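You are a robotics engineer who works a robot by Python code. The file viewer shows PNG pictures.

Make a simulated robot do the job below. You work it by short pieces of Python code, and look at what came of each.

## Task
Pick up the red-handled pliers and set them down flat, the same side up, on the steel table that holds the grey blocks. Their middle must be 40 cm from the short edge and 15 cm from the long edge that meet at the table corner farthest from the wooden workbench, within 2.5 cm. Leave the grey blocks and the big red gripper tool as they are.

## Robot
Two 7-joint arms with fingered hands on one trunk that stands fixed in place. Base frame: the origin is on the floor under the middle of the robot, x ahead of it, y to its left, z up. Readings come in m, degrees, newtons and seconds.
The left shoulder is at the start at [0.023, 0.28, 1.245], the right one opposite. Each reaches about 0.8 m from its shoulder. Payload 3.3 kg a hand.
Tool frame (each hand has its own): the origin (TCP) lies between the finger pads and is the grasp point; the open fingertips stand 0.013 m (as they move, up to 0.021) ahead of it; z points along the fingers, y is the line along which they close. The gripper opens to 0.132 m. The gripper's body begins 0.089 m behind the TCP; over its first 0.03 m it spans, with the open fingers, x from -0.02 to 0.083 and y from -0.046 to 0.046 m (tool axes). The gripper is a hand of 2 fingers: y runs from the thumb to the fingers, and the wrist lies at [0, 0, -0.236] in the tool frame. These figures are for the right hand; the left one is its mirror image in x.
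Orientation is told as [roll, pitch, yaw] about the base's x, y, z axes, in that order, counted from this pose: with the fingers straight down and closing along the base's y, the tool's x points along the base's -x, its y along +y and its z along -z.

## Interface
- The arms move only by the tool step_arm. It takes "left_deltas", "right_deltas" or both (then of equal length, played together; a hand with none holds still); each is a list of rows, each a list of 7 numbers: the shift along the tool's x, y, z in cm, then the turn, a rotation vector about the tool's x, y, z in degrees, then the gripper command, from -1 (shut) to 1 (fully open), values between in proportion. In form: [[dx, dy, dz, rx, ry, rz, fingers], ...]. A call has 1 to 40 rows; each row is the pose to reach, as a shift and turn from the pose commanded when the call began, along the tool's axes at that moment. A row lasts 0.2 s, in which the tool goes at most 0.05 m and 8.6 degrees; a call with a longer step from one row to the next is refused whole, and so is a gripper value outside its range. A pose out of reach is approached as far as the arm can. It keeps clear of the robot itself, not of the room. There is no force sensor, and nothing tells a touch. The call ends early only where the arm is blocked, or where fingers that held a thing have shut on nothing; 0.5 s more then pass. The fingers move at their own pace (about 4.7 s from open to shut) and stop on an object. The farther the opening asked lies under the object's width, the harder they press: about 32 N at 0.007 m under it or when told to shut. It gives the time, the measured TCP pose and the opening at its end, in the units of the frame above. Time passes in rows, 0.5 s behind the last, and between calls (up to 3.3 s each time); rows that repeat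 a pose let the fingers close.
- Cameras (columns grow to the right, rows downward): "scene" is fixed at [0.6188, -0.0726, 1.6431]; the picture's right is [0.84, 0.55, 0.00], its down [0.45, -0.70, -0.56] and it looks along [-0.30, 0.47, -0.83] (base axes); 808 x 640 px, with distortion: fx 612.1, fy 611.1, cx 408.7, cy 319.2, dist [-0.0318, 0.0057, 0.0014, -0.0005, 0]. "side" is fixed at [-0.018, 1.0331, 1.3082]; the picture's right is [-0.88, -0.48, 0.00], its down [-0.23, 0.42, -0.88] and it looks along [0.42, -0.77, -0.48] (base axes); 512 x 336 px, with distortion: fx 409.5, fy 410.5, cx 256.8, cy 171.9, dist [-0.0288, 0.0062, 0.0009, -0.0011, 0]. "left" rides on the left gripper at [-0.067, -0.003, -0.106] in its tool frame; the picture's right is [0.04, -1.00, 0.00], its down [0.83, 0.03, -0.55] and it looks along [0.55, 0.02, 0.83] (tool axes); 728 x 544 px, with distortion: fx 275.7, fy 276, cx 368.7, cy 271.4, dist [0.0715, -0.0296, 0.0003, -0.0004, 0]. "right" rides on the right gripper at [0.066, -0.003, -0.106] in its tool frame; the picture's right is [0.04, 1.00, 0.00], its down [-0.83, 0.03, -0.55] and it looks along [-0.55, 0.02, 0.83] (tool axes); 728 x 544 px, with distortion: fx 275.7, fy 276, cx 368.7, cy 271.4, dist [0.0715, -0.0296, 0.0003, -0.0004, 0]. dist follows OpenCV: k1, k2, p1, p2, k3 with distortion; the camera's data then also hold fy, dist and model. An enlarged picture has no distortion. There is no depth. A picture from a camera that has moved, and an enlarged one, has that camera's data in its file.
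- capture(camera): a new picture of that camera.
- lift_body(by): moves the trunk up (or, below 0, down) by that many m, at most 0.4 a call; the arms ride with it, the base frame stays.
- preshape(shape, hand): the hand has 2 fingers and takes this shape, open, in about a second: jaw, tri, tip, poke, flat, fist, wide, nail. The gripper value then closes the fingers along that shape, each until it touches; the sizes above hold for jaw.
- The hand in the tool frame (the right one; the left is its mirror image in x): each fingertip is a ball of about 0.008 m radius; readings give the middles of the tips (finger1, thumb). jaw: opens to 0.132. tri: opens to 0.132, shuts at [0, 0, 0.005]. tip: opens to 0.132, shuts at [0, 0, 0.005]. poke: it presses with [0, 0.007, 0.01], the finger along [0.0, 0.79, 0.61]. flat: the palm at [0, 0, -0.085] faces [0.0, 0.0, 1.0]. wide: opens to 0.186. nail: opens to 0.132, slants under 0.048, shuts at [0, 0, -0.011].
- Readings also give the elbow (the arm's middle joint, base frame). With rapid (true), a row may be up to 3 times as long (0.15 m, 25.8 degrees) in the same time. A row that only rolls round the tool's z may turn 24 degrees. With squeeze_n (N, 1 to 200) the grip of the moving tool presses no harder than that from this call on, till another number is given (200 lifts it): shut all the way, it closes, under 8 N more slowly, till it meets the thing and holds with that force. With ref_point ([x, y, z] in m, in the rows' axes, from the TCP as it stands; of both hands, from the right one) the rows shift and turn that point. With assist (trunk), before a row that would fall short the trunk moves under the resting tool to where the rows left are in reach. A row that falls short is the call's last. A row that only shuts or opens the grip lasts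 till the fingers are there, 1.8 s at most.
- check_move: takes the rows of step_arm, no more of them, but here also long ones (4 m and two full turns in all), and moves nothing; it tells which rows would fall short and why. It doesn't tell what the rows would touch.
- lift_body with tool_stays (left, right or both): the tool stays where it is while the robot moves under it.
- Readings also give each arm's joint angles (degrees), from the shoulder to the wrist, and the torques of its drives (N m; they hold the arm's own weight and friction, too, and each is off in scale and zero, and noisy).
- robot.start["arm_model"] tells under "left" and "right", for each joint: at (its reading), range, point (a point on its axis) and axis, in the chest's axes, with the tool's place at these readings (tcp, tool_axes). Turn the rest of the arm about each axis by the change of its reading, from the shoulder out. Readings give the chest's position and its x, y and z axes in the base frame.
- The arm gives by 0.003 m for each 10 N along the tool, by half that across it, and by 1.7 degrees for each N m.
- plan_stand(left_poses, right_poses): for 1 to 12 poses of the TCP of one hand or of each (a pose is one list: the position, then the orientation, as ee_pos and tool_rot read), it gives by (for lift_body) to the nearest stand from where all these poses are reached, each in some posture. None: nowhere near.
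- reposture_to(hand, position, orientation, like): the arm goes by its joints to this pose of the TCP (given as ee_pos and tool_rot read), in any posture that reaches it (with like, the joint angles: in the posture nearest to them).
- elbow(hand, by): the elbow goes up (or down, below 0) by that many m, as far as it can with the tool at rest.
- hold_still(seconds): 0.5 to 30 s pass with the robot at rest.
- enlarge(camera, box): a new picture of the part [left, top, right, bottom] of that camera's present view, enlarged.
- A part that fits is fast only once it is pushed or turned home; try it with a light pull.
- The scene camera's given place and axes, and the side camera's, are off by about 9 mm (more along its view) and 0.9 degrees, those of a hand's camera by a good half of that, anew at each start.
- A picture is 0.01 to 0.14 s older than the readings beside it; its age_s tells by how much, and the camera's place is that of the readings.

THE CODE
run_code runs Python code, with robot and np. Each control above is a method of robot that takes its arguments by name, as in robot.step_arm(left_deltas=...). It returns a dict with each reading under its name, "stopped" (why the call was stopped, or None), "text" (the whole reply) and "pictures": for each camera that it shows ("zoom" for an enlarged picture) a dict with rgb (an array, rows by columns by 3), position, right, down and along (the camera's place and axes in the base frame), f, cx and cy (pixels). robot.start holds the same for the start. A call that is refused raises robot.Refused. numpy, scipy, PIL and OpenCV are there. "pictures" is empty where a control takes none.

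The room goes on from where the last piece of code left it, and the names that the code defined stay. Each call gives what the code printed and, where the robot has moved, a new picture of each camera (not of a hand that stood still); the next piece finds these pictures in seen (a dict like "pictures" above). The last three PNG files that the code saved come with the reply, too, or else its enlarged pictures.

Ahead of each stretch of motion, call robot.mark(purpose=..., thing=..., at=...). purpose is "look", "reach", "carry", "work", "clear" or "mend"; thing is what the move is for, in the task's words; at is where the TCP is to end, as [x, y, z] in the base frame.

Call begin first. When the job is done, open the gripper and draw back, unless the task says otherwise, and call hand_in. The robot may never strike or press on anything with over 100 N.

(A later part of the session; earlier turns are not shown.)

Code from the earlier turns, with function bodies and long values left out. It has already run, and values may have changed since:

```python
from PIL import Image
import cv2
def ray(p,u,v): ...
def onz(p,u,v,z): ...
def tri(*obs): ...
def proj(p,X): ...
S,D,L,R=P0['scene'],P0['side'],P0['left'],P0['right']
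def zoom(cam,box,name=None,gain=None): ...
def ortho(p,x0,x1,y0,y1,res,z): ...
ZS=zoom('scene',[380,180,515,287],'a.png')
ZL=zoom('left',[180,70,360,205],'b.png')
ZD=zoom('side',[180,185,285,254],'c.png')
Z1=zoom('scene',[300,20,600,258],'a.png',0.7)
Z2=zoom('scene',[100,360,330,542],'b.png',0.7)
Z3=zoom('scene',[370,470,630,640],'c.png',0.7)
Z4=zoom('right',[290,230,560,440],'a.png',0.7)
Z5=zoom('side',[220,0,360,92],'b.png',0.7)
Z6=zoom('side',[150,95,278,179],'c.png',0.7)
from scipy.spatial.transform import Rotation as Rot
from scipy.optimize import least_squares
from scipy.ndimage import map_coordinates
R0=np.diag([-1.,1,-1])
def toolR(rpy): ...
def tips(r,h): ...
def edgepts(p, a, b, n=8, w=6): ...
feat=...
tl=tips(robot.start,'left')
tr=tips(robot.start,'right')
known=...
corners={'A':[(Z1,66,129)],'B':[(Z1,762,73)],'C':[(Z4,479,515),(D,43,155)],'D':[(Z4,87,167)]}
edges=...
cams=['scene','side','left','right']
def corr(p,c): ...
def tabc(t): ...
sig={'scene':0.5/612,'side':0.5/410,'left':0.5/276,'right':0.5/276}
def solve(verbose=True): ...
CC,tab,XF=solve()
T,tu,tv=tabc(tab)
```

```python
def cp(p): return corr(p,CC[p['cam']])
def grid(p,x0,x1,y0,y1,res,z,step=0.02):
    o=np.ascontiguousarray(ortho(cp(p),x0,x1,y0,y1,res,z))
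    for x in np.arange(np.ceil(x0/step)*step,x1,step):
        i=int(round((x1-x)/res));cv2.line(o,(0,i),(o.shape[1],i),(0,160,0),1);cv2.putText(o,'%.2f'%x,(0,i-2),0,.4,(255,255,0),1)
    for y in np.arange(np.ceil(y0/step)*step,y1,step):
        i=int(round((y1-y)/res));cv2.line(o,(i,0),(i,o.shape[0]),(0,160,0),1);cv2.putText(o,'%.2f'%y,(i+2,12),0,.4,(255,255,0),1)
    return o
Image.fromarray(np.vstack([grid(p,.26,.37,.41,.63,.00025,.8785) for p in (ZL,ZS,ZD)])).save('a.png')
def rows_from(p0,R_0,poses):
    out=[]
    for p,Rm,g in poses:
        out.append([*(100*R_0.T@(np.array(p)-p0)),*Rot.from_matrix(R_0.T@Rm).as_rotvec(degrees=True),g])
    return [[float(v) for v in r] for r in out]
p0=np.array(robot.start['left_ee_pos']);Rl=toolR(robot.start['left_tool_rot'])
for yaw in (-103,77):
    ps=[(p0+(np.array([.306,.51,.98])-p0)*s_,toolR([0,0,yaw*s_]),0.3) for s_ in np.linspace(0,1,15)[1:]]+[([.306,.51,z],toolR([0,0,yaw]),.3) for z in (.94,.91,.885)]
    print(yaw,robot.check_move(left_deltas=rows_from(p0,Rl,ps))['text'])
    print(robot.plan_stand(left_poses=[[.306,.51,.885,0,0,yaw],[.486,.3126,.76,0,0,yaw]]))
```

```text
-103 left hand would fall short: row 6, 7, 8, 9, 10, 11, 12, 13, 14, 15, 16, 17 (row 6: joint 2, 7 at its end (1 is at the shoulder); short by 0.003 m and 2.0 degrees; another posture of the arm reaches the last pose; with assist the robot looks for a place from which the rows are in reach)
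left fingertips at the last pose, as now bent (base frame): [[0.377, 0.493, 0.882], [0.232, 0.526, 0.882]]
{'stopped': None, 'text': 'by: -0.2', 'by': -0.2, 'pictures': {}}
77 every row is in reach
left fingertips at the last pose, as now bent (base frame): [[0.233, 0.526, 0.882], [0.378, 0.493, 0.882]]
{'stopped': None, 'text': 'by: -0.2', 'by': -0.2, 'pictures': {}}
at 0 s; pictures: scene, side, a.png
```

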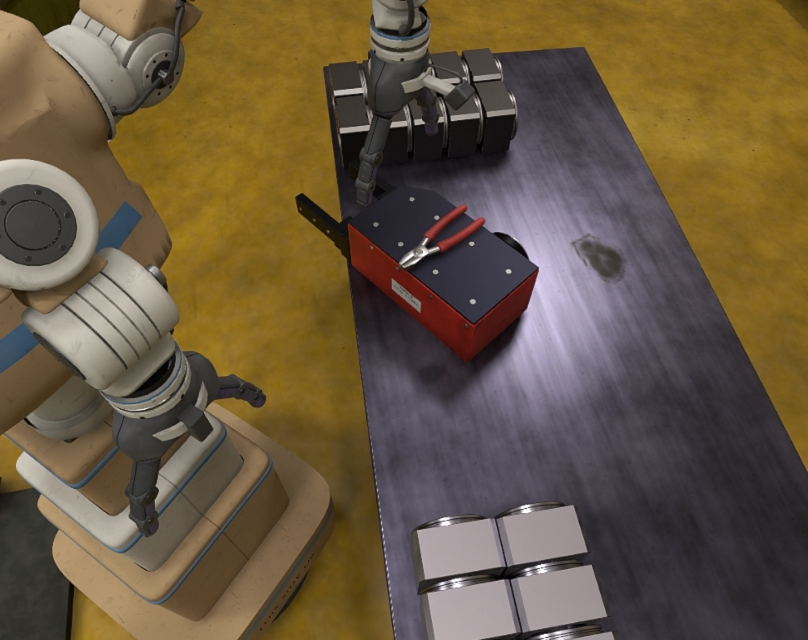

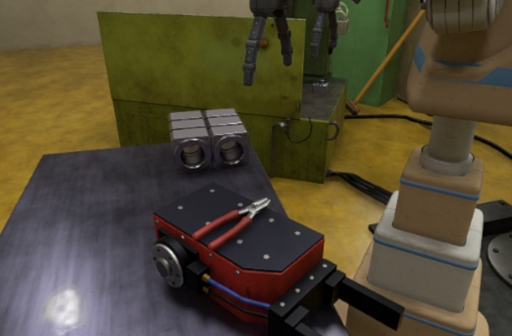

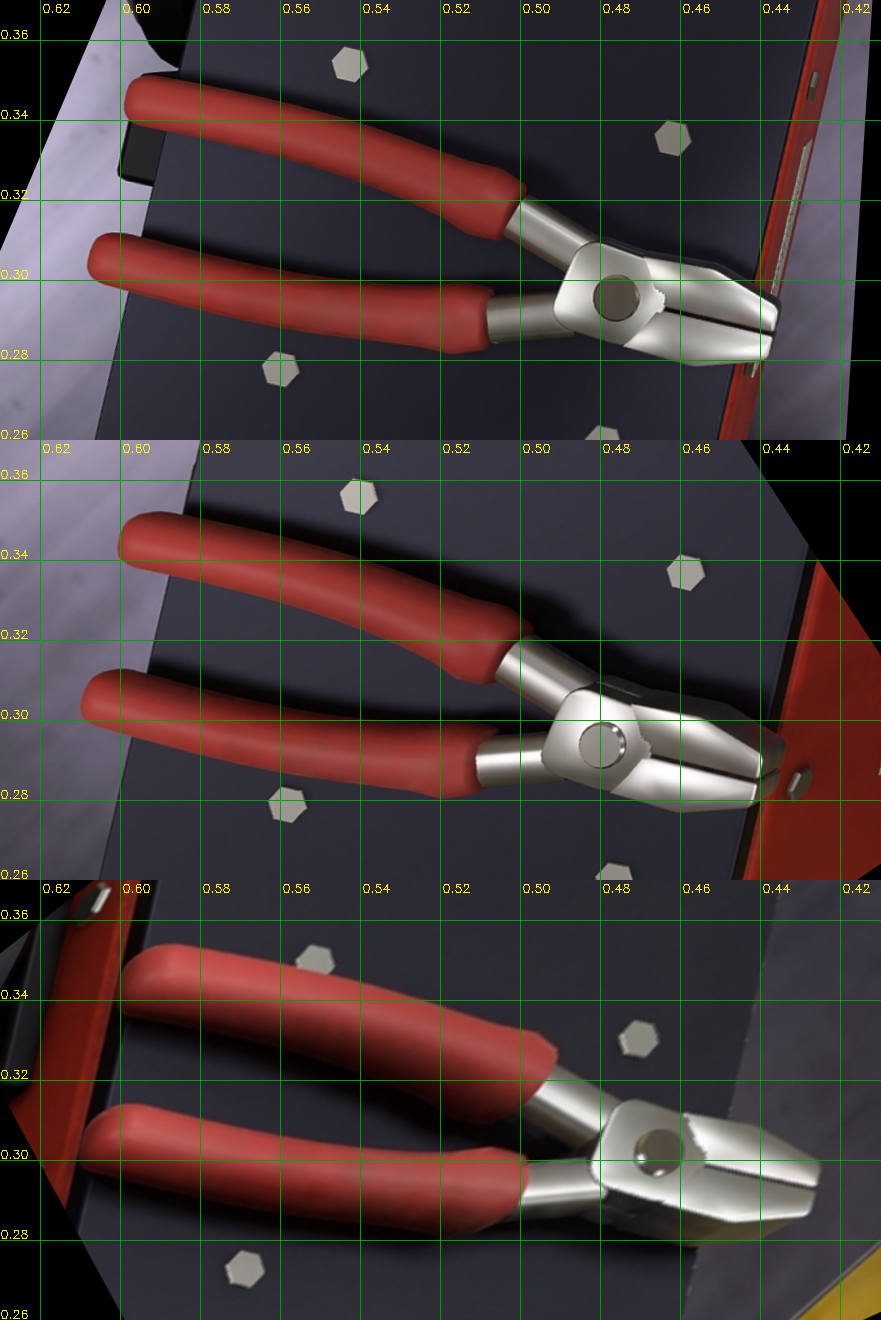

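```python
from scipy.spatial.transform import Slerp
def ease(n): 
    t=np.arange(1,n+1)/n; return t*t*(3-2*t)
def interp(pa,Ra,pb,Rb,ga,gb,ss):
    sl=Slerp([0,1],Rot.from_matrix([Ra,Rb]))
    return [(np.array(pa)+(np.array(pb)-np.array(pa))*s_,sl(s_).as_matrix(),ga+(gb-ga)*s_) for s_ in ss]
pr=np.array(robot.start['right_ee_pos']);Rr=toolR(robot.start['right_tool_rot'])
pe=pr+[0,-.02,0.01]
rows=rows_from(pr,Rr,interp(pr,Rr,pe,toolR([0,-25,75]),1,1,ease(14)))
c=robot.check_move(right_deltas=rows);print(c['text'])
if 'every row is in reach' in c['text']:
    robot.mark(purpose='look',thing='wooden workbench',at=[float(v) for v in pe])
    r=robot.step_arm(right_deltas=rows);print(r['text'])
```

```text
every row is in reach
right fingertips at the last pose, as now bent (base frame): [[0.275, 0.006, 1.097], [0.417, -0.032, 1.097]]
t: 3.9
left_ee_pos: [0.3015, 0.4094, 1.1311]
left_tool_rot: [-0.1, 0.1, 0.0]
left_width: 0.132
left_shape: jaw
left_fingertips: [[-0.0005, 0.0742, 0.0047], [-0.0004, -0.0756, 0.005]]
left_joint angles: [-8.6, 139.0, 18.1, 117.7, -65.3, 42.9, -130.1]
left_joint torques: [7.64, 6.24, 3.04, -3.21, 0.04, 0.0, 0.06]
left_elbow: [0.0849, 0.4624, 1.4651]
right_ee_pos: [0.3451, -0.0143, 1.1029]
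right_tool_rot: [-0.2, -25.0, 75.2]
right_width: 0.1315
right_shape: jaw
right_fingertips: [[-0.0004, 0.0736, 0.0042], [-0.0003, -0.0741, 0.0045]]
right_joint angles: [125.8, 17.7, -101.8, 114.4, -50.8, 17.9, 32.2]
right_joint torques: [10.37, 1.97, 3.95, -2.76, 0.27, -0.16, -0.07]
right_elbow: [0.2624, -0.343, 1.4019]
right joints allow a turn about the tool's z of: [140.0, -210.0]
trunk travel left (down, up): [-0.526, 0.235]
chest position: [0.0075, 0.0014, 1.243]
chest axes: [[0.9998, 0.0, -0.0175], [0.0, 1.0, -0.0011], [0.0175, 0.0011, 0.9998]]
at 4 s; pictures: scene, right, side
```

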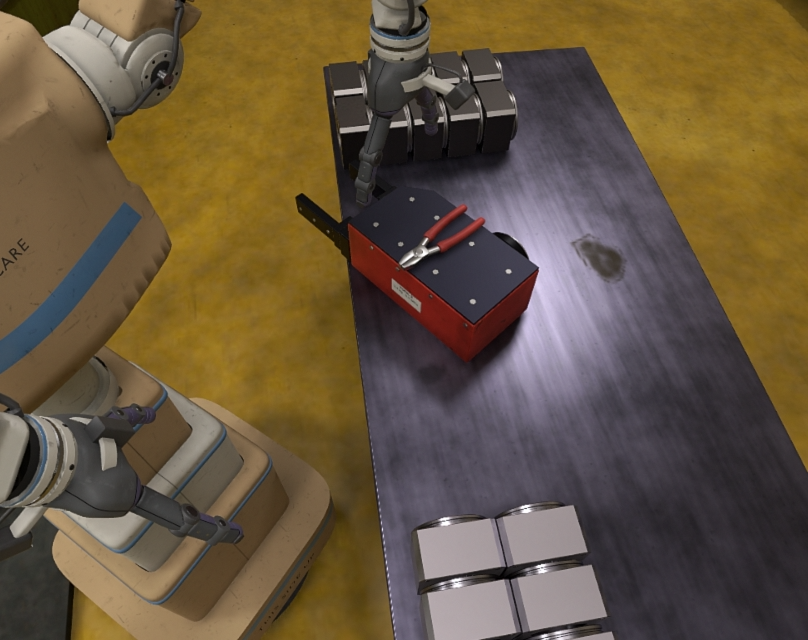

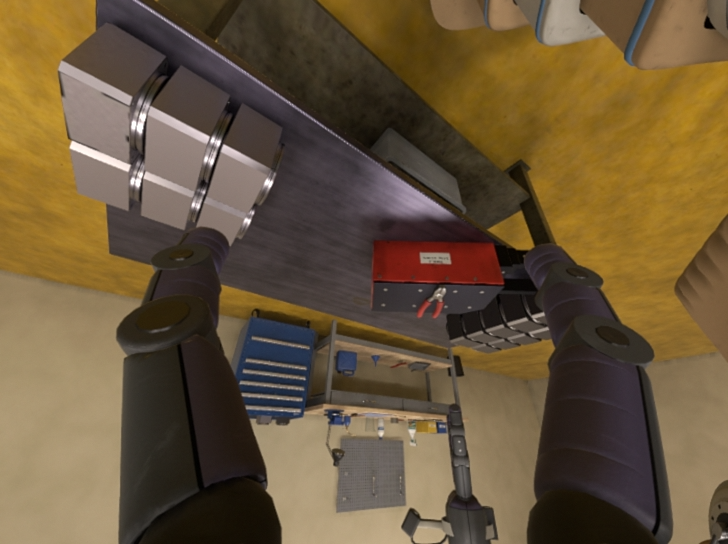

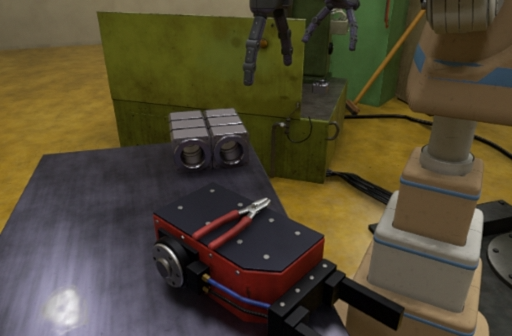

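```python
R1=dict(seen['right']);R1['cam']='right'
Z7=zoom('right',[280,290,500,455]);Z7['cam']='right'
Image.fromarray(Z7['rgb'][::-1,::-1]).save('a.png')
Z8=zoom('right',[360,220,520,340],'b.png',.7);Z8['cam']='right'
f1=onz(cp(R1),334,322,0);f2=onz(cp(R1),450,347,0);print(f1,f2)
for b in (f1,f2,(f1+f2)/2+.3*tv):
    print({k:round(float(np.linalg.norm((v-b)[:2])),2) for k,v in T.items()})
print('C',proj(cp(R1),T['C']),'D',proj(cp(R1),T['D']))
for n in XF:
    if n[0]!='k': print(n,proj(cp(Z8),XF[n]))
tg=T['D']+.4*tu+.15*tv
o=grid(S,.25,.75,0.0,.65,.0007,tab[2],.05)
cv2.circle(o,(int((.65-tg[1])/.0007),int((.75-tg[0])/.0007)),int(.087/.0007),(255,255,255),1)
Image.fromarray(o).save('c.png')
```

```text
[1.4195 2.7848 0.    ] [0.0866 3.9481 0.    ]
{'D': 2.98, 'A': 2.5, 'C': 2.46, 'B': 1.85}
{'D': 4.07, 'A': 3.03, 'C': 3.75, 'B': 2.58}
{'D': 3.67, 'A': 2.9, 'C': 3.22, 'B': 2.32}
C [[115.1925 252.5377]] D [[101.0652 -19.9435]]
b1 [[502.5891 396.058 ]]
b2 [[397.8985 393.1642]]
b3 [[257.484 389.326]]
b4 [[117.0875 385.3974]]
b5 [[555.6495 328.2189]]
b6 [[438.8971 324.8871]]
b7 [[282.1889 320.7717]]
b8 [[126.1795 316.7038]]
piv [[361.832  349.0783]]
at 4 s; pictures: a.png, b.png, c.png
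```

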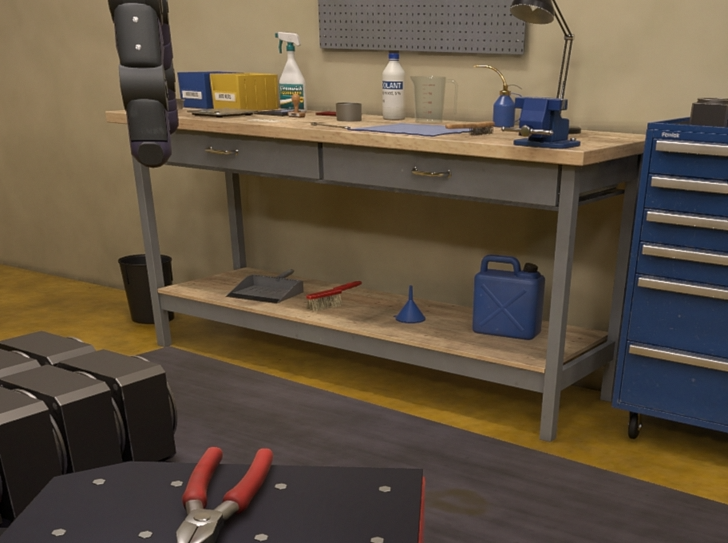

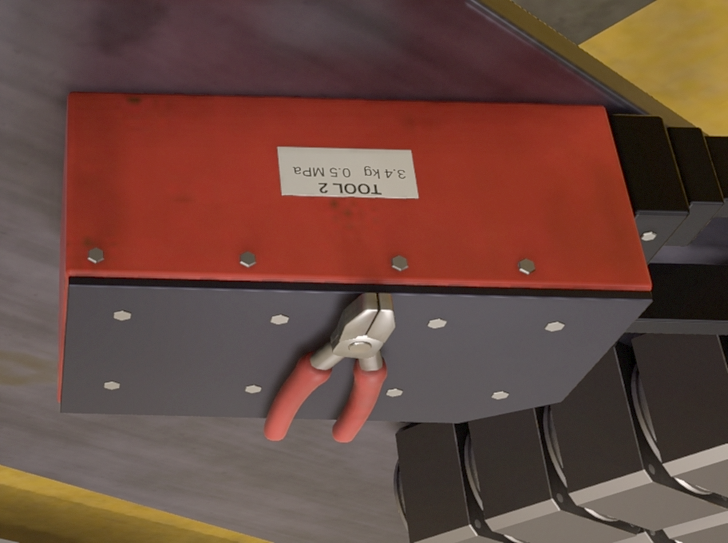

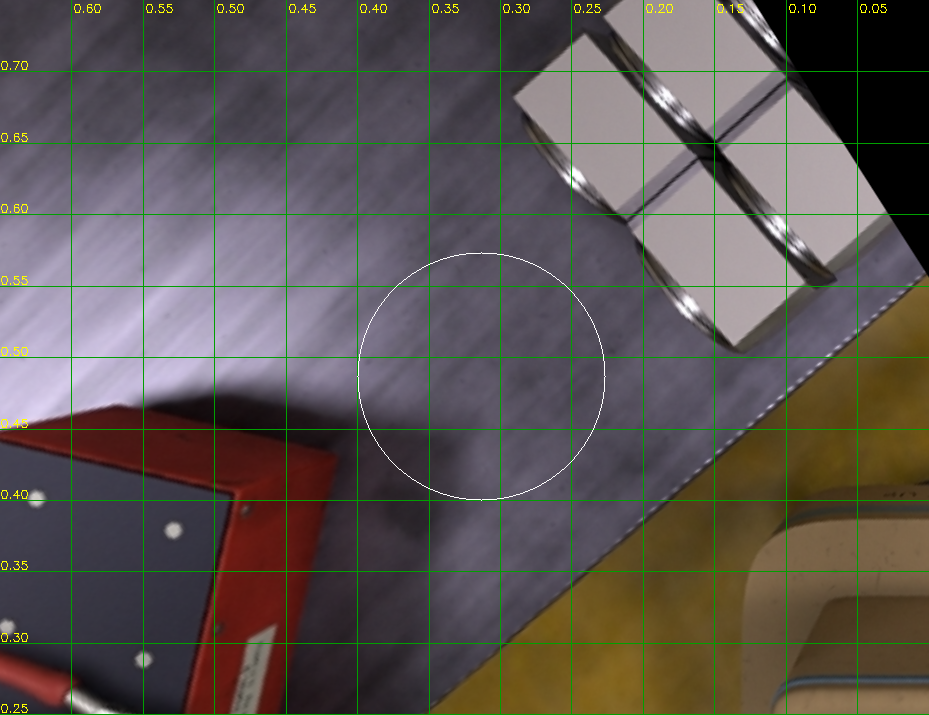

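```python
def pose(r,h='left'): return np.array(r[h+'_ee_pos']),toolR(r[h+'_tool_rot'])
p0,Rl=pose(r);Rg=toolR([0,0,77.8]);G=np.array([.3055,.517,0])
rows=rows_from(p0,Rl,interp(p0,Rl,G+[0,0,1.131],Rg,.1,.1,ease(14)))
c=robot.check_move(left_deltas=rows);print(c['text'])
if 'every row is in reach' in c['text']:
    robot.mark(purpose='reach',thing='red-handled pliers',at=[.3055,.517,.89])
    r=robot.step_arm(left_deltas=rows);print(r['text'])
    L1=dict(robot.capture(camera='left')['pictures']['left']);L1['cam']='left'
    if not r['stopped']:
        r=robot.lift_body(by=-0.18);print(r['text'])
```

```text
every row is in reach
left fingertips at the last pose, as now bent (base frame): [[0.233, 0.531, 1.127], [0.378, 0.499, 1.127]]
t: 7.8
left_ee_pos: [0.3043, 0.5142, 1.1324]
left_tool_rot: [0.0, 0.1, 77.7]
left_width: 0.0734
left_shape: jaw
left_fingertips: [[-0.0002, 0.0439, 0.0061], [-0.0006, -0.0443, 0.0046]]
left_joint angles: [-8.7, 134.7, 5.9, 99.1, -74.1, 42.0, -80.6]
left_joint torques: [8.61, 9.79, 3.14, -3.61, -0.07, 0.16, -0.01]
left_elbow: [0.0845, 0.485, 1.4453]
right_ee_pos: [0.345, -0.0143, 1.1029]
right_tool_rot: [-0.2, -25.0, 75.0]
right_width: 0.1315
right_shape: jaw
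right_fingertips: [[-0.0004, 0.0736, 0.0042], [-0.0003, -0.0741, 0.0045]]
right_joint angles: [126.4, 17.6, -102.7, 114.5, -49.8, 18.0, 32.4]
right_joint torques: [10.55, 2.61, 3.92, -3.32, 0.44, -0.22, -0.08]
right_elbow: [0.2598, -0.341, 1.4069]
left joints allow a turn about the tool's z of: [100.0, -250.0]
trunk travel left (down, up): [-0.526, 0.235]
chest position: [0.0074, 0.0019, 1.2433]
chest axes: [[0.9998, 0.0, -0.0174], [0.0, 1.0, -0.0015], [0.0174, 0.0015, 0.9998]]
t: 10.5
left_ee_pos: [0.306, 0.5147, 0.9533]
left_tool_rot: [0.0, 0.1, 77.7]
left_width: 0.0734
left_shape: jaw
left_fingertips: [[-0.0002, 0.0439, 0.0061], [-0.0006, -0.0443, 0.0046]]
left_joint angles: [-0.4, 139.9, -4.1, 103.6, -64.0, 45.0, -77.3]
left_joint torques: [7.28, 8.52, 3.14, -3.27, 0.06, -0.02, 0.06]
left_elbow: [0.0838, 0.4711, 1.2804]
right_ee_pos: [0.3444, -0.0147, 0.922]
right_tool_rot: [0.4, -25.0, 74.9]
right_width: 0.1315
right_shape: jaw
right_fingertips: [[-0.0004, 0.0736, 0.0042], [-0.0003, -0.0741, 0.0045]]
right_joint angles: [112.0, 17.2, -77.0, 114.7, -75.9, 11.7, 29.6]
right_joint torques: [10.39, 1.48, 4.09, -2.25, 0.59, -0.32, -0.13]
right_elbow: [0.3081, -0.3414, 1.1555]
trunk travel left (down, up): [-0.346, 0.415]
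chest position: [0.0184, 0.0024, 1.0653]
chest axes: [[0.9967, -0.0001, -0.0816], [0.0, 1.0, -0.0015], [0.0816, 0.0015, 0.9967]]
at 11 s; pictures: scene, right, left, side
```

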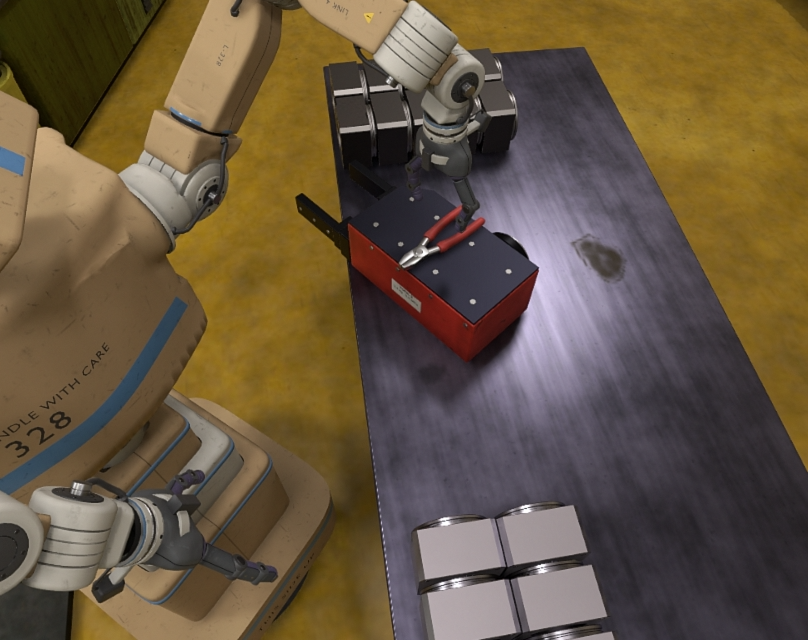

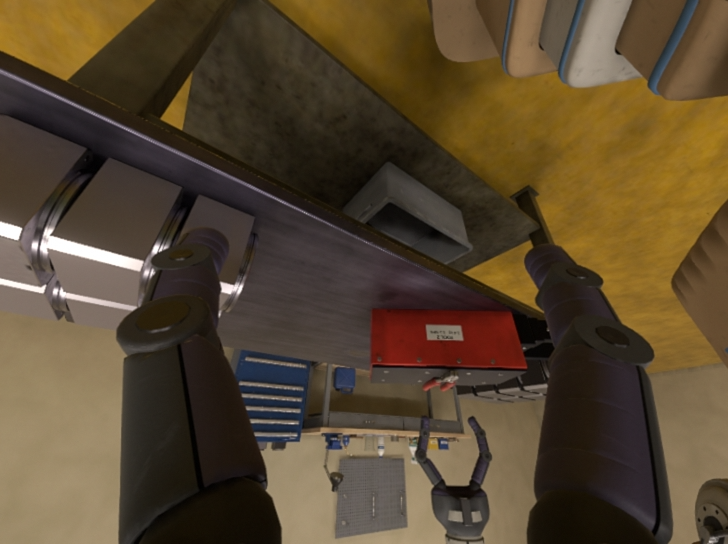

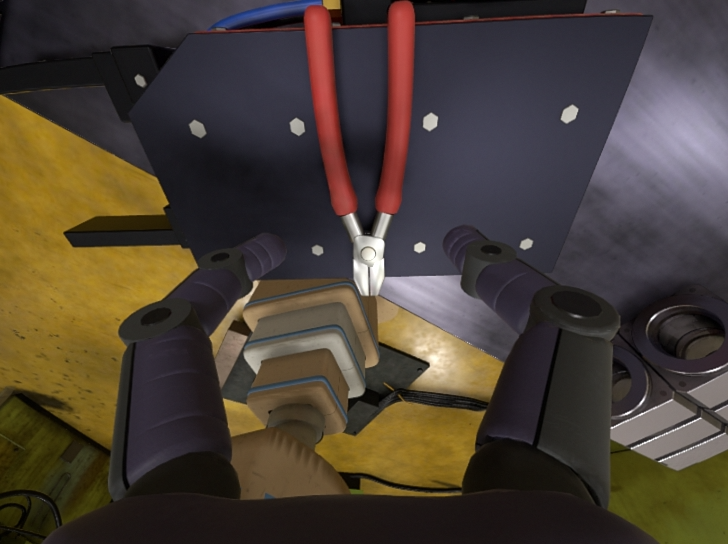

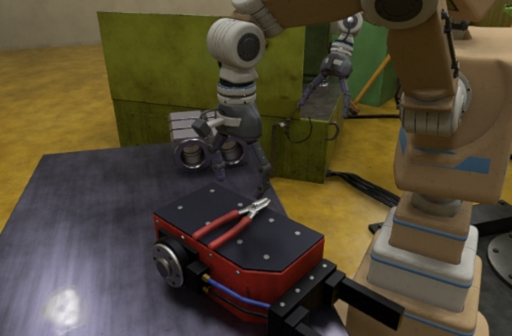

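```python
L2=dict(seen['left']);L2['cam']='left';R2=dict(seen['right']);R2['cam']='right';r2=r
def blob(p,uv,w):
    u,v=np.round(uv).astype(int);a=p['rgb'][v-w:v+w+1,u-w:u+w+1].astype(float).min(2)
    m=(a>(a.max()+np.median(a))/2).astype(np.uint8);n,lab,st,ce=cv2.connectedComponentsWithStats(m)
    k=1+np.argmax(st[1:,4]);return ce[k]+[u-w,v-w]
for n in ['b%d'%i for i in range(1,9)]:
    for p,w in ((L2,14),(L1,6)):
        uv=proj(cp(p),XF[n])[0];b=blob(p,uv,w);print(n,uv,b-uv)
        if np.linalg.norm(b-uv)<8: feat[n].append((p,*b))
for n,uv in dict(b1=(500,395.5),b2=(394.5,392.5),b3=(253,389),b4=(111.5,385.5),b5=(554.5,326.5),b6=(437,323.5),b7=(279.5,319.5),b8=(122,315.5)).items(): feat[n].append((Z8,*uv))
corners['C'].append((R1,109.5,253))
Z9=zoom('scene',[385,150,505,245],'a.png',.6);Z9['cam']='scene'
Z10=zoom('right',[390,350,520,447],'b.png',.7);Z10['cam']='right'
Z11=zoom('left',[220,130,510,347],'c.png',.6);Z11['cam']='left'
for p in (Z9,Z10,Z11): print(proj(cp(p),np.array(tips(r2,'left'))))
```

```text
b1 [199.354  130.3852] [-2.2457 -2.0708]
b1 [278.8569 107.5379] [-1.5121 -0.8655]
b2 [299.7029 128.5667] [-2.8187 -2.2193]
b2 [331.5294 106.092 ] [-1.2136 -0.8288]
b3 [433.3348 123.3044] [-3.4674 -1.7788]
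b3 [402.3554 103.0654] [-1.0451 -0.8412]
b4 [572.7404 115.8682] [-3.7165 -2.2175]
b4 [474.6133  99.3107] [-0.9966 -0.844 ]
b5 [241.8708 253.7385] [ 9.4233 -3.2679]
b5 [293.5444 184.0897] [-1.2623 -0.7307]
b6 [319.1112 251.8059] [-2.0316 -1.9309]
b6 [338.9128 182.9414] [-0.8075 -0.7309]
b7 [421.9386 248.6231] [-2.7164 -1.3342]
b7 [399.8686 180.7115] [-0.9968 -0.5833]
b8 [528.5068 244.7896] [-2.6318 -1.1069]
b8 [461.7668 177.8012] [-0.7412  0.045 ]
[[228.5241 316.9919]
 [510.244  514.4387]]
[[454.7878 391.7854]
 [197.9369 392.2313]]
[[133.6177 298.0363]
 [619.4929 280.3288]]
at 11 s; pictures: a.png, b.png, c.png
```

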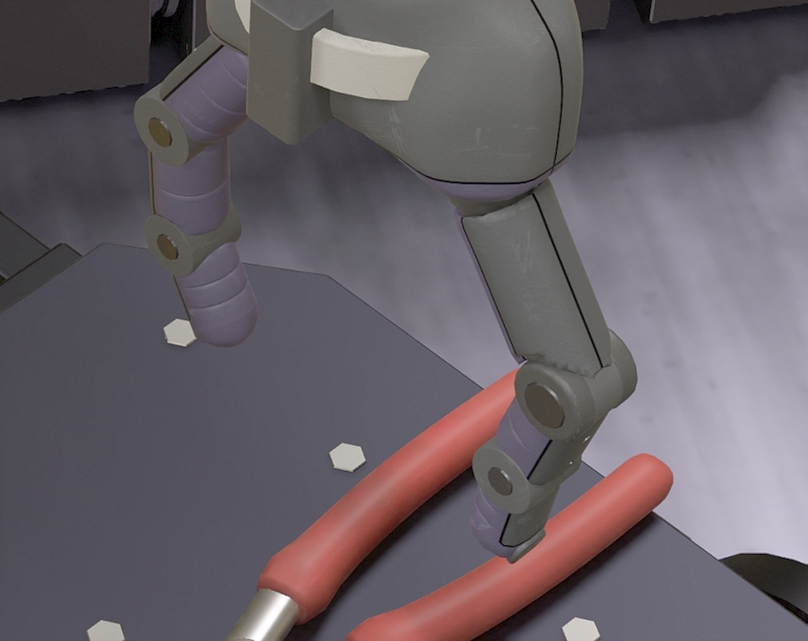

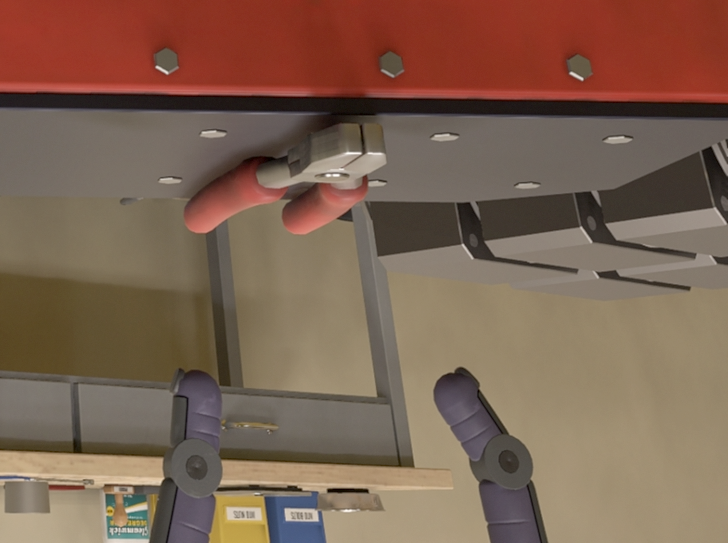

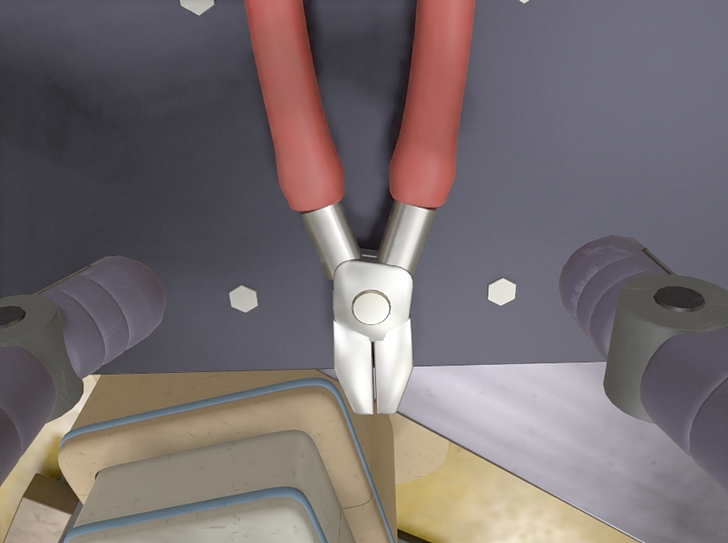

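```python
t2=tips(r2,'left')
known+=[(t2[0],(Z9,224,315)),(t2[1],(Z9,507,520)),(t2[0],(Z10,456,394)),(t2[1],(Z10,198,393)),(t2[0],(Z11,119,300)),(t2[1],(Z11,606,283))]
feat['piv']+=[(Z11,371,307.5),(Z10,331,176)]
for n,uv in dict(b8=(213,133),b7=(444,137),b6=(618,139.5),b4=(170,180),b2=(527,185)).items():
    print(n,proj(cp(Z10),XF[n]),uv)
print({n:proj(cp(Z10),XF[n])[0].round() for n in XF if n[0]=='b'})
CC,tab,XF=solve();T,tu,tv=tabc(tab);tg=T['D']+.4*tu+.15*tv;print(tg)
Image.fromarray(np.vstack([grid(p,.26,.37,.41,.63,.00025,.880) for p in (L2,ZS)])).save('a.png')
p0,Rl=pose(r2)
print(robot.check_move(left_deltas=rows_from(p0,Rl,[([.3055,.517,.885],Rg,.1),([.3055,.517,.95],Rg,.1),([.486,.31,.95],Rg,.1),([.486,.31,.85],Rg,.1),([.486,.31,.755],Rg,.1)]))['text'])
```

```text
b8 [[-15.9639 130.5513]] (213, 133)
b7 [[214.3475 134.7494]] (444, 137)
b6 [[445.3681 138.8768]] (618, 139.5)
b4 [[-29.5694 176.9515]] (170, 180)
b2 [[377.6999 184.5634]] (527, 185)
{'b1': array([529., 187.]), 'b2': array([378., 185.]), 'b3': array([174., 181.]), 'b4': array([-30., 177.]), 'b5': array([617., 142.]), 'b6': array([445., 139.]), 'b7': array([214., 135.]), 'b8': array([-16., 131.])}
k2 right (469, 232) 2.5
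cost 29.81094106967568
scene [-0.003  -0.0064  0.0068] [-0.6962  0.8728 -0.0142]
side [-0.0038  0.0029 -0.0073] [ 0.029  -0.0053  0.011 ]
left [ 0.0034  0.0052 -0.0001] [-0.4256 -0.3681  0.087 ]
right [-0.0048  0.0016  0.004 ] [ 0.0923  0.622  -0.2644]
table [ 0.6367 -0.0857  0.7455  2.2911  1.3621  0.6557] 131.27204904141817 sd [0.0021 0.0016 0.0024 0.002  0.0058 0.0025]
b1 [0.2178 0.577  0.8709]
b2 [0.2759 0.5636 0.8709]
b3 [0.3537 0.5458 0.8708]
b4 [0.4315 0.528  0.8709]
b5 [0.1985 0.4945 0.8709]
b6 [0.2568 0.4809 0.8708]
b7 [0.3347 0.463  0.8709]
b8 [0.4127 0.4452 0.8709]
piv [0.2966 0.4748 0.8839]
k1 [0.5219 0.1121 0.856 ]
k2 [0.592  0.1736 0.8559]
k3 [0.6046 0.1843 0.8562]
k4 [0.6746 0.2469 0.8561]
k5 [0.7139 0.2031 0.8562]
k6 [0.7632 0.1476 0.8561]
sd [0.0005 0.0005 0.0009]
[0.4856 0.3138 0.7455]
left hand would fall short: row 3, 4, 5 (row 3: joint 2, 5 at its end (1 is at the shoulder); short by 0.08 m and 0.0 degrees; another posture of the arm reaches the last pose; with assist the robot looks for a place from which the rows are in reach)
left fingertips at the last pose, as now bent (base frame): [[0.443, 0.321, 0.747], [0.53, 0.302, 0.748]]
at 11 s; pictures: scene, side, a.png
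```

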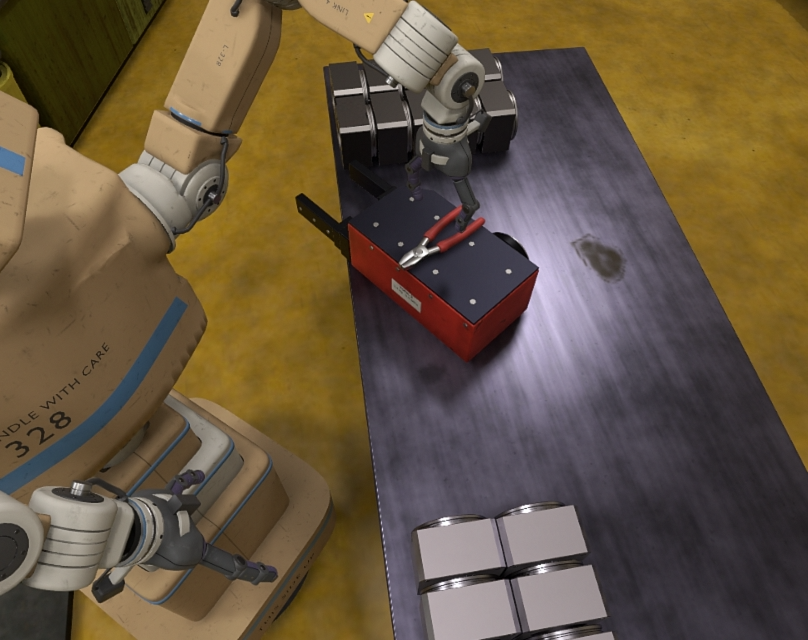

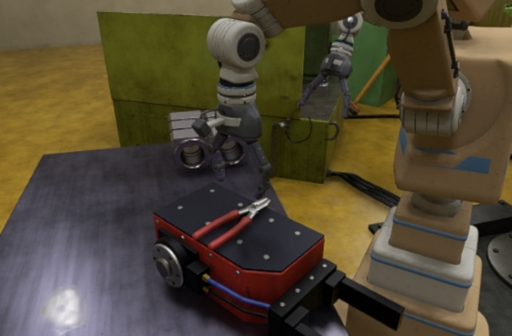

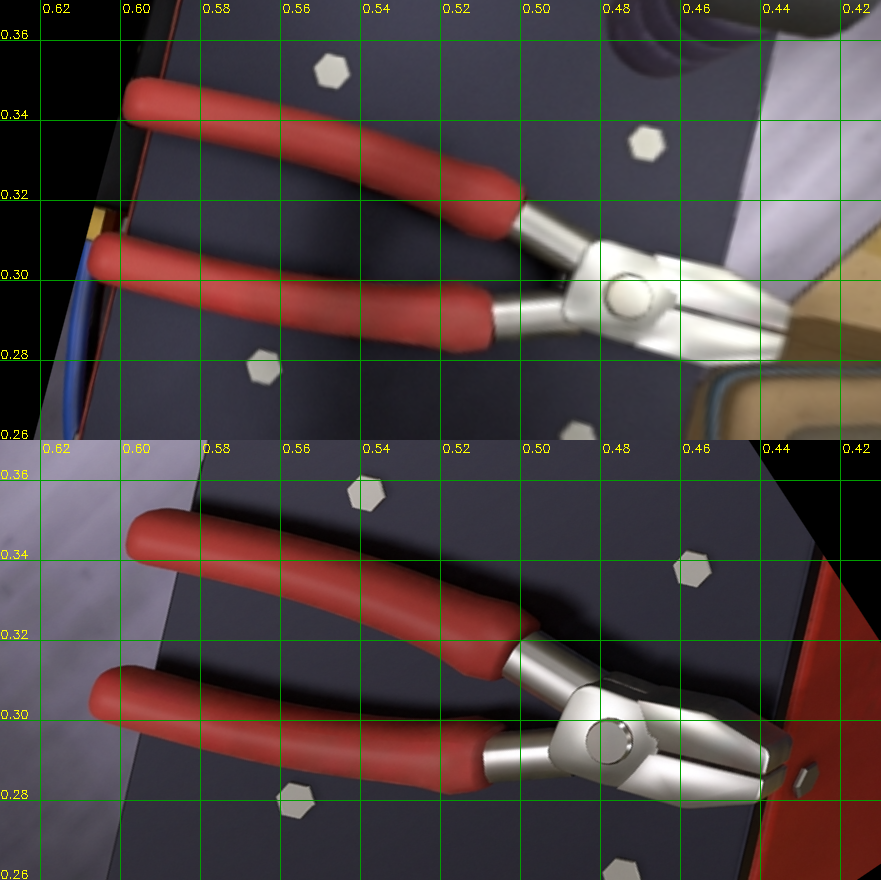

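```python
AM=robot.start['arm_model']['left'];lo,hi=np.array(AM['range']).T
def fk(q,rd):
    Rm=np.eye(3);t=np.zeros(3);pts=[]
    for i in range(7):
        a=np.array(AM['axis'][i]);a/=np.linalg.norm(a);p=np.array(AM['point'][i]);pts.append(Rm@p+t)
        Ri=cv2.Rodrigues(a*np.radians(q[i]-AM['at'][i]))[0];t=t+Rm@(p-Ri@p);Rm=Rm@Ri
    C=np.array(rd['chest axes']).T;o=np.array(rd['chest position'])
    return o+C@(Rm@np.array(AM['tcp'])+t),C@Rm@np.array(AM['tool_axes']).T,[o+C@p for p in pts]
q2=np.array(r2['left_joint angles']);a=fk(q2,r2);print(a[0],a[2][3],Rot.from_matrix(a[1]@R0).as_euler('xyz',degrees=True))
def ik(p,Rm,q0,rd,w=1e-5):
    def f(q):
        a=fk(q,rd);return np.r_[a[0]-p,.3*cv2.Rodrigues(a[1].T@Rm)[0].ravel(),w*(q-q0)]
    s_=least_squares(f,np.clip(q0,lo+.1,hi-.1),bounds=(lo,hi),max_nfev=60);return s_.x,np.linalg.norm(s_.fun[:6])
rng=np.random.default_rng(0)
for p in ([.3055,.517,.95],[.3055,.517,.885],[.4,.41,.93],[.486,.31,.92],[.486,.31,.76]):
    sol=[]
    for k in range(45):
        q,e=ik(np.array(p),Rg,rng.uniform(lo,hi),r2)
        if e<1e-3: sol.append(np.r_[q.round(),fk(q,r2)[2][3].round(2)])
    print(p);sol=sorted(sol,key=lambda s_:s_[9]);last=None
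    for s_ in sol:
        if last is None or np.abs(s_-last).max()>12: print('   ',s_.tolist());last=s_
```

```text
[0.2998 0.5141 0.9565] [0.0818 0.4691 1.2833] [-0.1608 -0.2206 77.6829]
[0.3055, 0.517, 0.95]
    [-6.0, 128.0, 13.0, 98.0, -84.0, 37.0, -84.0, 0.09, 0.51, 1.24]
    [132.0, 0.0, 90.0, 98.0, 84.0, 37.0, -23.0, 0.27, 0.31, 1.24]
    [-6.0, 128.0, 13.0, 98.0, -84.0, 37.0, -84.0, 0.09, 0.51, 1.24]
    [132.0, 0.0, 90.0, 98.0, 84.0, 37.0, -23.0, 0.26, 0.31, 1.24]
    [-5.0, 130.0, 11.0, 99.0, -81.0, 38.0, -83.0, 0.09, 0.5, 1.25]
    [134.0, 0.0, 91.0, 99.0, 81.0, 38.0, -24.0, 0.26, 0.31, 1.25]
    [-4.0, 133.0, 6.0, 100.0, -76.0, 40.0, -82.0, 0.09, 0.49, 1.26]
    [-2.0, 143.0, -8.0, 103.0, -56.0, 46.0, -75.0, 0.09, 0.46, 1.29]
    [154.0, 3.0, 118.0, 105.0, 41.0, 49.0, -37.0, 0.19, 0.32, 1.31]
    [168.0, 13.0, 139.0, 107.0, 3.0, 53.0, -52.0, 0.14, 0.36, 1.33]
[0.3055, 0.517, 0.885]
    [120.0, 0.0, 89.0, 104.0, 84.0, 25.0, -28.0, 0.3, 0.31, 1.19]
    [-10.0, 120.0, 13.0, 105.0, -80.0, 27.0, -78.0, 0.1, 0.53, 1.2]
    [123.0, 0.0, 92.0, 104.0, 80.0, 27.0, -29.0, 0.29, 0.31, 1.2]
    [-9.0, 121.0, 11.0, 105.0, -78.0, 28.0, -77.0, 0.1, 0.53, 1.21]
    [129.0, 0.0, 99.0, 106.0, 71.0, 30.0, -31.0, 0.28, 0.31, 1.22]
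    [-6.0, 130.0, -1.0, 107.0, -63.0, 33.0, -74.0, 0.1, 0.5, 1.24]
    [-7.0, 138.0, -11.0, 109.0, -49.0, 36.0, -69.0, 0.1, 0.48, 1.27]
    [147.0, 6.0, 121.0, 110.0, 37.0, 38.0, -41.0, 0.22, 0.33, 1.28]
    [-7.0, 141.0, -14.0, 109.0, -43.0, 37.0, -68.0, 0.11, 0.47, 1.28]
    [146.0, 5.0, 120.0, 110.0, 39.0, 38.0, -40.0, 0.22, 0.33, 1.28]
    [-8.0, 142.0, -15.0, 109.0, -41.0, 37.0, -67.0, 0.11, 0.47, 1.28]
    [165.0, 22.0, 147.0, 111.0, -9.0, 40.0, -56.0, 0.15, 0.4, 1.31]
[0.4, 0.41, 0.93]
    [130.0, -13.0, 105.0, 90.0, 84.0, 34.0, 3.0, 0.28, 0.24, 1.23]
    [145.0, 43.0, -135.0, 91.0, -84.0, 34.0, -67.0, 0.2, 0.46, 1.23]
    [-36.0, 137.0, 45.0, 91.0, -84.0, 34.0, -67.0, 0.2, 0.46, 1.23]
    [144.0, 43.0, -135.0, 91.0, -84.0, 34.0, -67.0, 0.2, 0.46, 1.23]
    [-31.0, 140.0, 36.0, 93.0, -76.0, 38.0, -64.0, 0.19, 0.45, 1.24]
    [150.0, 39.0, -145.0, 93.0, -74.0, 39.0, -64.0, 0.19, 0.45, 1.25]
    [139.0, -11.0, 119.0, 94.0, 67.0, 42.0, -3.0, 0.25, 0.25, 1.26]
    [-25.0, 147.0, 21.0, 96.0, -59.0, 44.0, -58.0, 0.18, 0.43, 1.27]
    [147.0, -7.0, 133.0, 98.0, 49.0, 47.0, -11.0, 0.23, 0.27, 1.28]
    [152.0, -2.0, 144.0, 100.0, 31.0, 50.0, -18.0, 0.21, 0.29, 1.3]
[0.486, 0.31, 0.92]
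    [129.0, 19.0, -128.0, 63.0, -84.0, 40.0, -68.0, 0.28, 0.36, 1.21]
    [127.0, -13.0, 124.0, 63.0, 84.0, 40.0, 36.0, 0.29, 0.24, 1.21]
    [129.0, 19.0, -128.0, 63.0, -84.0, 40.0, -68.0, 0.28, 0.36, 1.21]
    [128.0, -13.0, 125.0, 63.0, 83.0, 41.0, 35.0, 0.28, 0.24, 1.21]
    [131.0, 18.0, -134.0, 66.0, -78.0, 44.0, -64.0, 0.27, 0.35, 1.22]
    [137.0, -9.0, 146.0, 74.0, 56.0, 53.0, 18.0, 0.26, 0.25, 1.24]
    [137.0, 16.0, -147.0, 72.0, -62.0, 51.0, -54.0, 0.26, 0.34, 1.24]
    [137.0, -9.0, 145.0, 74.0, 56.0, 52.0, 18.0, 0.26, 0.25, 1.24]
[0.486, 0.31, 0.76]
    [99.0, -21.0, 100.0, 65.0, 84.0, 8.0, 34.0, 0.32, 0.2, 1.08]
    [100.0, 28.0, -102.0, 65.0, -83.0, 9.0, -65.0, 0.3, 0.39, 1.09]
    [104.0, -20.0, 111.0, 68.0, 77.0, 15.0, 30.0, 0.31, 0.2, 1.1]
    [103.0, 28.0, -110.0, 67.0, -79.0, 13.0, -63.0, 0.3, 0.39, 1.1]
    [105.0, -20.0, 114.0, 69.0, 75.0, 17.0, 28.0, 0.31, 0.21, 1.11]
    [112.0, 25.0, -128.0, 73.0, -65.0, 23.0, -54.0, 0.3, 0.38, 1.13]
    [119.0, 20.0, -147.0, 78.0, -46.0, 32.0, -43.0, 0.3, 0.36, 1.16]
    [118.0, -13.0, 143.0, 78.0, 47.0, 31.0, 12.0, 0.31, 0.23, 1.16]
at 11 s; pictures: none, as the robot has not moved
```

```python
def simpath(qa,qb,rd):
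    for s_ in np.linspace(0,1,11):
        p,Rm,pts=fk(qa+(qb-qa)*s_,rd)
        low=min((p+Rm@np.array(v))[2] for v in ([0,.052,.013],[0,-.052,.013],[-.083,0,-.089]))
        print(' %.1f'%s_,p.round(3),'z',Rm[:,2].round(2),'low %.3f'%low,'elbow',pts[3].round(2),'wrist',pts[5].round(2))
for p,g in (([.3055,.517,.955],[140,0,100,101,70,42,-27]),([.3055,.517,.955],[168,13,139,107,3,53,-52]),([.486,.31,.95],[135,17,-140,70,-70,48,-60])):
    qb,e=ik(np.array(p),Rg,np.array(g,float),r2);print(p,qb.round(),e);simpath(q2,qb,r2)
```

```text
[0.3055, 0.517, 0.955] [140.  -0.  99. 100.  71.  43. -26.] 4.478682489459202e-08
 0.0 [0.3   0.514 0.956] z [ 0.  0. -1.] low 0.943 elbow [0.08 0.47 1.28] wrist [0.3  0.51 1.19]
 0.1 [0.397 0.428 1.049] z [ 0.47 -0.34 -0.82] low 1.009 elbow [0.03 0.51 1.24] wrist [0.29 0.51 1.24]
 0.2 [0.405 0.356 1.221] z [ 0.69 -0.64 -0.33] low 1.168 elbow [0.01 0.55 1.18] wrist [0.24 0.51 1.3 ]
 0.3 [0.292 0.332 1.395] z [ 0.54 -0.81  0.22] low 1.349 elbow [0.02 0.57 1.12] wrist [0.17 0.52 1.34]
 0.4 [0.093 0.368 1.482] z [ 0.07 -0.8   0.59] low 1.459 elbow [0.06 0.57 1.07] wrist [0.08 0.56 1.34]
 0.5 [-0.107  0.455  1.436] z [-0.49 -0.63  0.6 ] low 1.442 elbow [0.12 0.56 1.05] wrist [0.01 0.6  1.29]
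 0.6 [-0.217  0.56   1.279] z [-0.89 -0.36  0.27] low 1.259 elbow [0.18 0.53 1.05] wrist [-0.01  0.65  1.21]
 0.7 [-0.187  0.643  1.086] z [-0.97 -0.11 -0.22] low 1.047 elbow [0.23 0.49 1.09] wrist [0.04 0.67 1.14]
 0.8 [-0.04   0.669  0.946] z [-0.74  0.05 -0.67] low 0.904 elbow [0.27 0.44 1.14] wrist [0.13 0.66 1.1 ]
 0.9 [0.152 0.624 0.905] z [-0.35  0.08 -0.93] low 0.876 elbow [0.27 0.38 1.21] wrist [0.24 0.61 1.13]
 1.0 [0.306 0.517 0.955] z [ 0.  0. -1.] low 0.942 elbow [0.24 0.31 1.27] wrist [0.31 0.52 1.19]
[0.3055, 0.517, 0.955] [168.  12. 139. 106.   4.  53. -52.] 3.6072710416069e-08
 0.0 [0.3   0.514 0.956] z [ 0.  0. -1.] low 0.943 elbow [0.08 0.47 1.28] wrist [0.3  0.51 1.19]
 0.1 [0.381 0.425 1.071] z [ 0.48 -0.3  -0.83] low 1.031 elbow [0.02 0.51 1.25] wrist [0.27 0.5  1.27]
 0.2 [0.361 0.353 1.247] z [ 0.72 -0.58 -0.38] low 1.195 elbow [-0.01  0.54  1.19] wrist [0.19 0.49 1.34]
 0.3 [0.22  0.319 1.4  ] z [ 0.61 -0.78  0.13] low 1.355 elbow [-0.    0.56  1.13] wrist [0.08 0.5  1.37]
 0.4 [0.005 0.336 1.447] z [ 0.2  -0.86  0.47] low 1.427 elbow [0.03 0.57 1.09] wrist [-0.04  0.54  1.34]
 0.5 [-0.192  0.395  1.359] z [-0.31 -0.8   0.5 ] low 1.360 elbow [0.08 0.57 1.07] wrist [-0.12  0.58  1.24]
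 0.6 [-0.282  0.476  1.174] z [-0.72 -0.65  0.23] low 1.145 elbow [0.14 0.55 1.08] wrist [-0.11  0.63  1.12]
 0.7 [-0.229  0.551  0.979] z [-0.87 -0.45 -0.21] low 0.931 elbow [0.19 0.52 1.13] wrist [-0.02  0.66  1.03]
 0.8 [-0.061  0.591  0.86 ] z [-0.72 -0.26 -0.64] low 0.812 elbow [0.21 0.48 1.2 ] wrist [0.11 0.65 1.01]
 0.9 [0.144 0.581 0.858] z [-0.39 -0.1  -0.92] low 0.826 elbow [0.19 0.42 1.27] wrist [0.24 0.6  1.07]
 1.0 [0.306 0.517 0.955] z [-0. -0. -1.] low 0.942 elbow [0.13 0.36 1.33] wrist [0.31 0.52 1.19]
[0.486, 0.31, 0.95] [ 136.   14. -143.   63.  -75.   53.  -65.] 1.1154396367449289e-07
 0.0 [0.3   0.514 0.956] z [ 0.  0. -1.] low 0.943 elbow [0.08 0.47 1.28] wrist [0.3  0.51 1.19]
 0.1 [0.276 0.541 0.928] z [ 0.12 -0.2  -0.97] low 0.909 elbow [0.04 0.52 1.24] wrist [0.25 0.59 1.16]
 0.2 [0.27  0.533 0.88 ] z [ 0.2  -0.41 -0.89] low 0.863 elbow [0.02 0.55 1.17] wrist [0.22 0.63 1.09]
 0.3 [0.284 0.493 0.833] z [ 0.22 -0.6  -0.77] low 0.820 elbow [0.03 0.57 1.11] wrist [0.23 0.63 1.02]
 0.4 [0.311 0.433 0.801] z [ 0.16 -0.74 -0.66] low 0.791 elbow [0.06 0.57 1.06] wrist [0.27 0.61 0.96]
 0.5 [0.34  0.366 0.787] z [ 0.05 -0.81 -0.58] low 0.772 elbow [0.12 0.56 1.03] wrist [0.33 0.56 0.92]
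 0.6 [0.364 0.308 0.788] z [-0.1  -0.81 -0.58] low 0.774 elbow [0.18 0.53 1.03] wrist [0.39 0.5  0.93]
 0.7 [0.387 0.272 0.8  ] z [-0.22 -0.71 -0.67] low 0.784 elbow [0.24 0.49 1.06] wrist [0.44 0.44 0.96]
 0.8 [0.413 0.262 0.823] z [-0.25 -0.53 -0.81] low 0.806 elbow [0.27 0.44 1.11] wrist [0.47 0.39 1.01]
 0.9 [0.449 0.277 0.869] z [-0.18 -0.29 -0.94] low 0.851 elbow [0.28 0.39 1.18] wrist [0.49 0.35 1.09]
 1.0 [0.486 0.31  0.95 ] z [ 0.  0. -1.] low 0.937 elbow [0.26 0.33 1.24] wrist [0.49 0.31 1.19]
at 11 s; pictures: none, as the robot has not moved
```

```python
def best(p,Rm,rd,seeds):
    # the solution of this shoulder family with the widest margin to the joint ends
    out=None
    for q0 in seeds:
        def f(q):
            a=fk(q,rd);m=np.minimum(q-lo,hi-q)
            return np.r_[a[0]-p,.3*cv2.Rodrigues(a[1].T@Rm)[0].ravel(),2e-3*np.exp(-m/8)]
        l=lo.copy();l[1]=92
        s_=least_squares(f,np.clip(q0,l+.1,hi-.1),bounds=(l,hi),max_nfev=60);q=s_.x;e=np.linalg.norm(s_.fun[:6])
        m=np.minimum(q-lo,hi-q).min() if e<1e-3 else -1000*e
        if out is None or m>out[0]: out=(m,q)
    return out
seeds=[q2,np.array([-40,135,45,95,-60,20,-100.])]
for pit in (-30,-20,0,15,25,35,45):
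    print('pitch',pit,'pick',[(round(b[0]),b[1].round().tolist()) for b in (best(np.array([.3055,.517,z]),toolR([0,pit,77.8]),r2,seeds) for z in (.885,.93))])
    pass
for pit in (-45,-35,-25,25,35,45):
    for z in (.91,.76):
        print('pitch',pit,'z',z,[(y,round(best(np.array([.486,.313,z]),toolR([0,pit,y]),r2,seeds[1:])[0])) for y in ((-70,-50,-30,-10,10,30) if pit<0 else (60,78,100,130,160,180))])
print(toolR([0,-30,77.8]))
```

```text
pitch -30 pick [(10, [-17.0, 137.0, 15.0, 132.0, -73.0, 3.0, -42.0]), (7, [-9.0, 140.0, 15.0, 130.0, -75.0, 11.0, -47.0])]
pitch -20 pick [(14, [-10.0, 133.0, 8.0, 125.0, -69.0, 12.0, -54.0]), (10, [-4.0, 137.0, 9.0, 122.0, -72.0, 20.0, -58.0])]
pitch 0 pick [(18, [-7.0, 128.0, 1.0, 107.0, -66.0, 32.0, -74.0]), (14, [-4.0, 133.0, 1.0, 103.0, -69.0, 39.0, -78.0])]
pitch 15 pick [(20, [-14.0, 127.0, -2.0, 91.0, -64.0, 50.0, -88.0]), (14, [-12.0, 133.0, -3.0, 87.0, -68.0, 57.0, -92.0])]
pitch 25 pick [(16, [-24.0, 127.0, -1.0, 77.0, -68.0, 64.0, -100.0]), (12, [-21.0, 135.0, -9.0, 76.0, -65.0, 74.0, -101.0])]
pitch 35 pick [(16, [-33.0, 131.0, -11.0, 69.0, -51.0, 83.0, -97.0]), (11, [-23.0, 136.0, -25.0, 74.0, -18.0, 89.0, -70.0])]
pitch 45 pick [(19, [-37.0, 128.0, -16.0, 63.0, -17.0, 95.0, -72.0]), (15, [-28.0, 128.0, -22.0, 64.0, 1.0, 100.0, -54.0])]
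pitch -45 z 0.91 [(-70, 4), (-50, 8), (-30, 16), (-10, 16), (10, 9), (30, -24)]
pitch -45 z 0.76 [(-70, 1), (-50, 3), (-30, 9), (-10, 9), (10, 1), (30, -44)]
pitch -35 z 0.91 [(-70, 0), (-50, 7), (-30, 16), (-10, 16), (10, 9), (30, -9)]
pitch -35 z 0.76 [(-70, -16), (-50, 4), (-30, 13), (-10, 10), (10, 3), (30, -25)]
pitch -25 z 0.91 [(-70, -35), (-50, 5), (-30, 16), (-10, 13), (10, 6), (30, -4)]
pitch -25 z 0.76 [(-70, -49), (-50, 4), (-30, 10), (-10, 8), (10, 3), (30, -13)]
pitch 25 z 0.91 [(60, -46), (78, -17), (100, 7), (130, 17), (160, 15), (180, 10)]
pitch 25 z 0.76 [(60, -36), (78, -9), (100, 4), (130, 10), (160, 10), (180, 6)]
pitch 35 z 0.91 [(60, -26), (78, -7), (100, 13), (130, 22), (160, 19), (180, 15)]
pitch 35 z 0.76 [(60, -47), (78, -16), (100, 3), (130, 11), (160, 11), (180, 7)]
pitch 45 z 0.91 [(60, -23), (78, 4), (100, 15), (130, 18), (160, 20), (180, 15)]
pitch 45 z 0.76 [(60, -64), (78, -41), (100, -9), (130, 10), (160, 10), (180, 6)]
[[-0.183  -0.9774  0.1057]
 [-0.8465  0.2113  0.4887]
 [-0.5     0.     -0.866 ]]
at 11 s; pictures: none, as the robot has not moved
```

```python
p0,Rl=pose(r2)
for pit,yaw in [(-15,-30),(-15,-15),(-20,-30),(-20,-15),(-20,0),(-25,-30),(-25,-15),(-25,0),(20,140),(20,160),(25,150)]:
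    Ra=toolR([0,pit,77.8]);Rb=toolR([0,pit,yaw])
    ps=[([.3055,.517,.92],Ra,.1),([.3055,.517,.884],Ra,.1),([.3055,.517,.93],Ra,.1)]+interp([.3055,.517,.93],Ra,[.486,.313,.93],Rb,.1,.1,np.linspace(0,1,11)[1:])+[([.486,.313,z],Rb,.1) for z in (.88,.82,.78,.752,.8,.9)]
    print(pit,yaw,robot.check_move(left_deltas=rows_from(p0,Rl,ps))['text'].split('\n')[0])
```

```text
-15 -30 every row is in reach
-15 -15 every row is in reach
-20 -30 every row is in reach
-20 -15 every row is in reach
-20 0 every row is in reach
-25 -30 every row is in reach
-25 -15 every row is in reach
-25 0 every row is in reach
20 140 every row is in reach
20 160 every row is in reach
25 150 every row is in reach
at 11 s; pictures: scene, side
```

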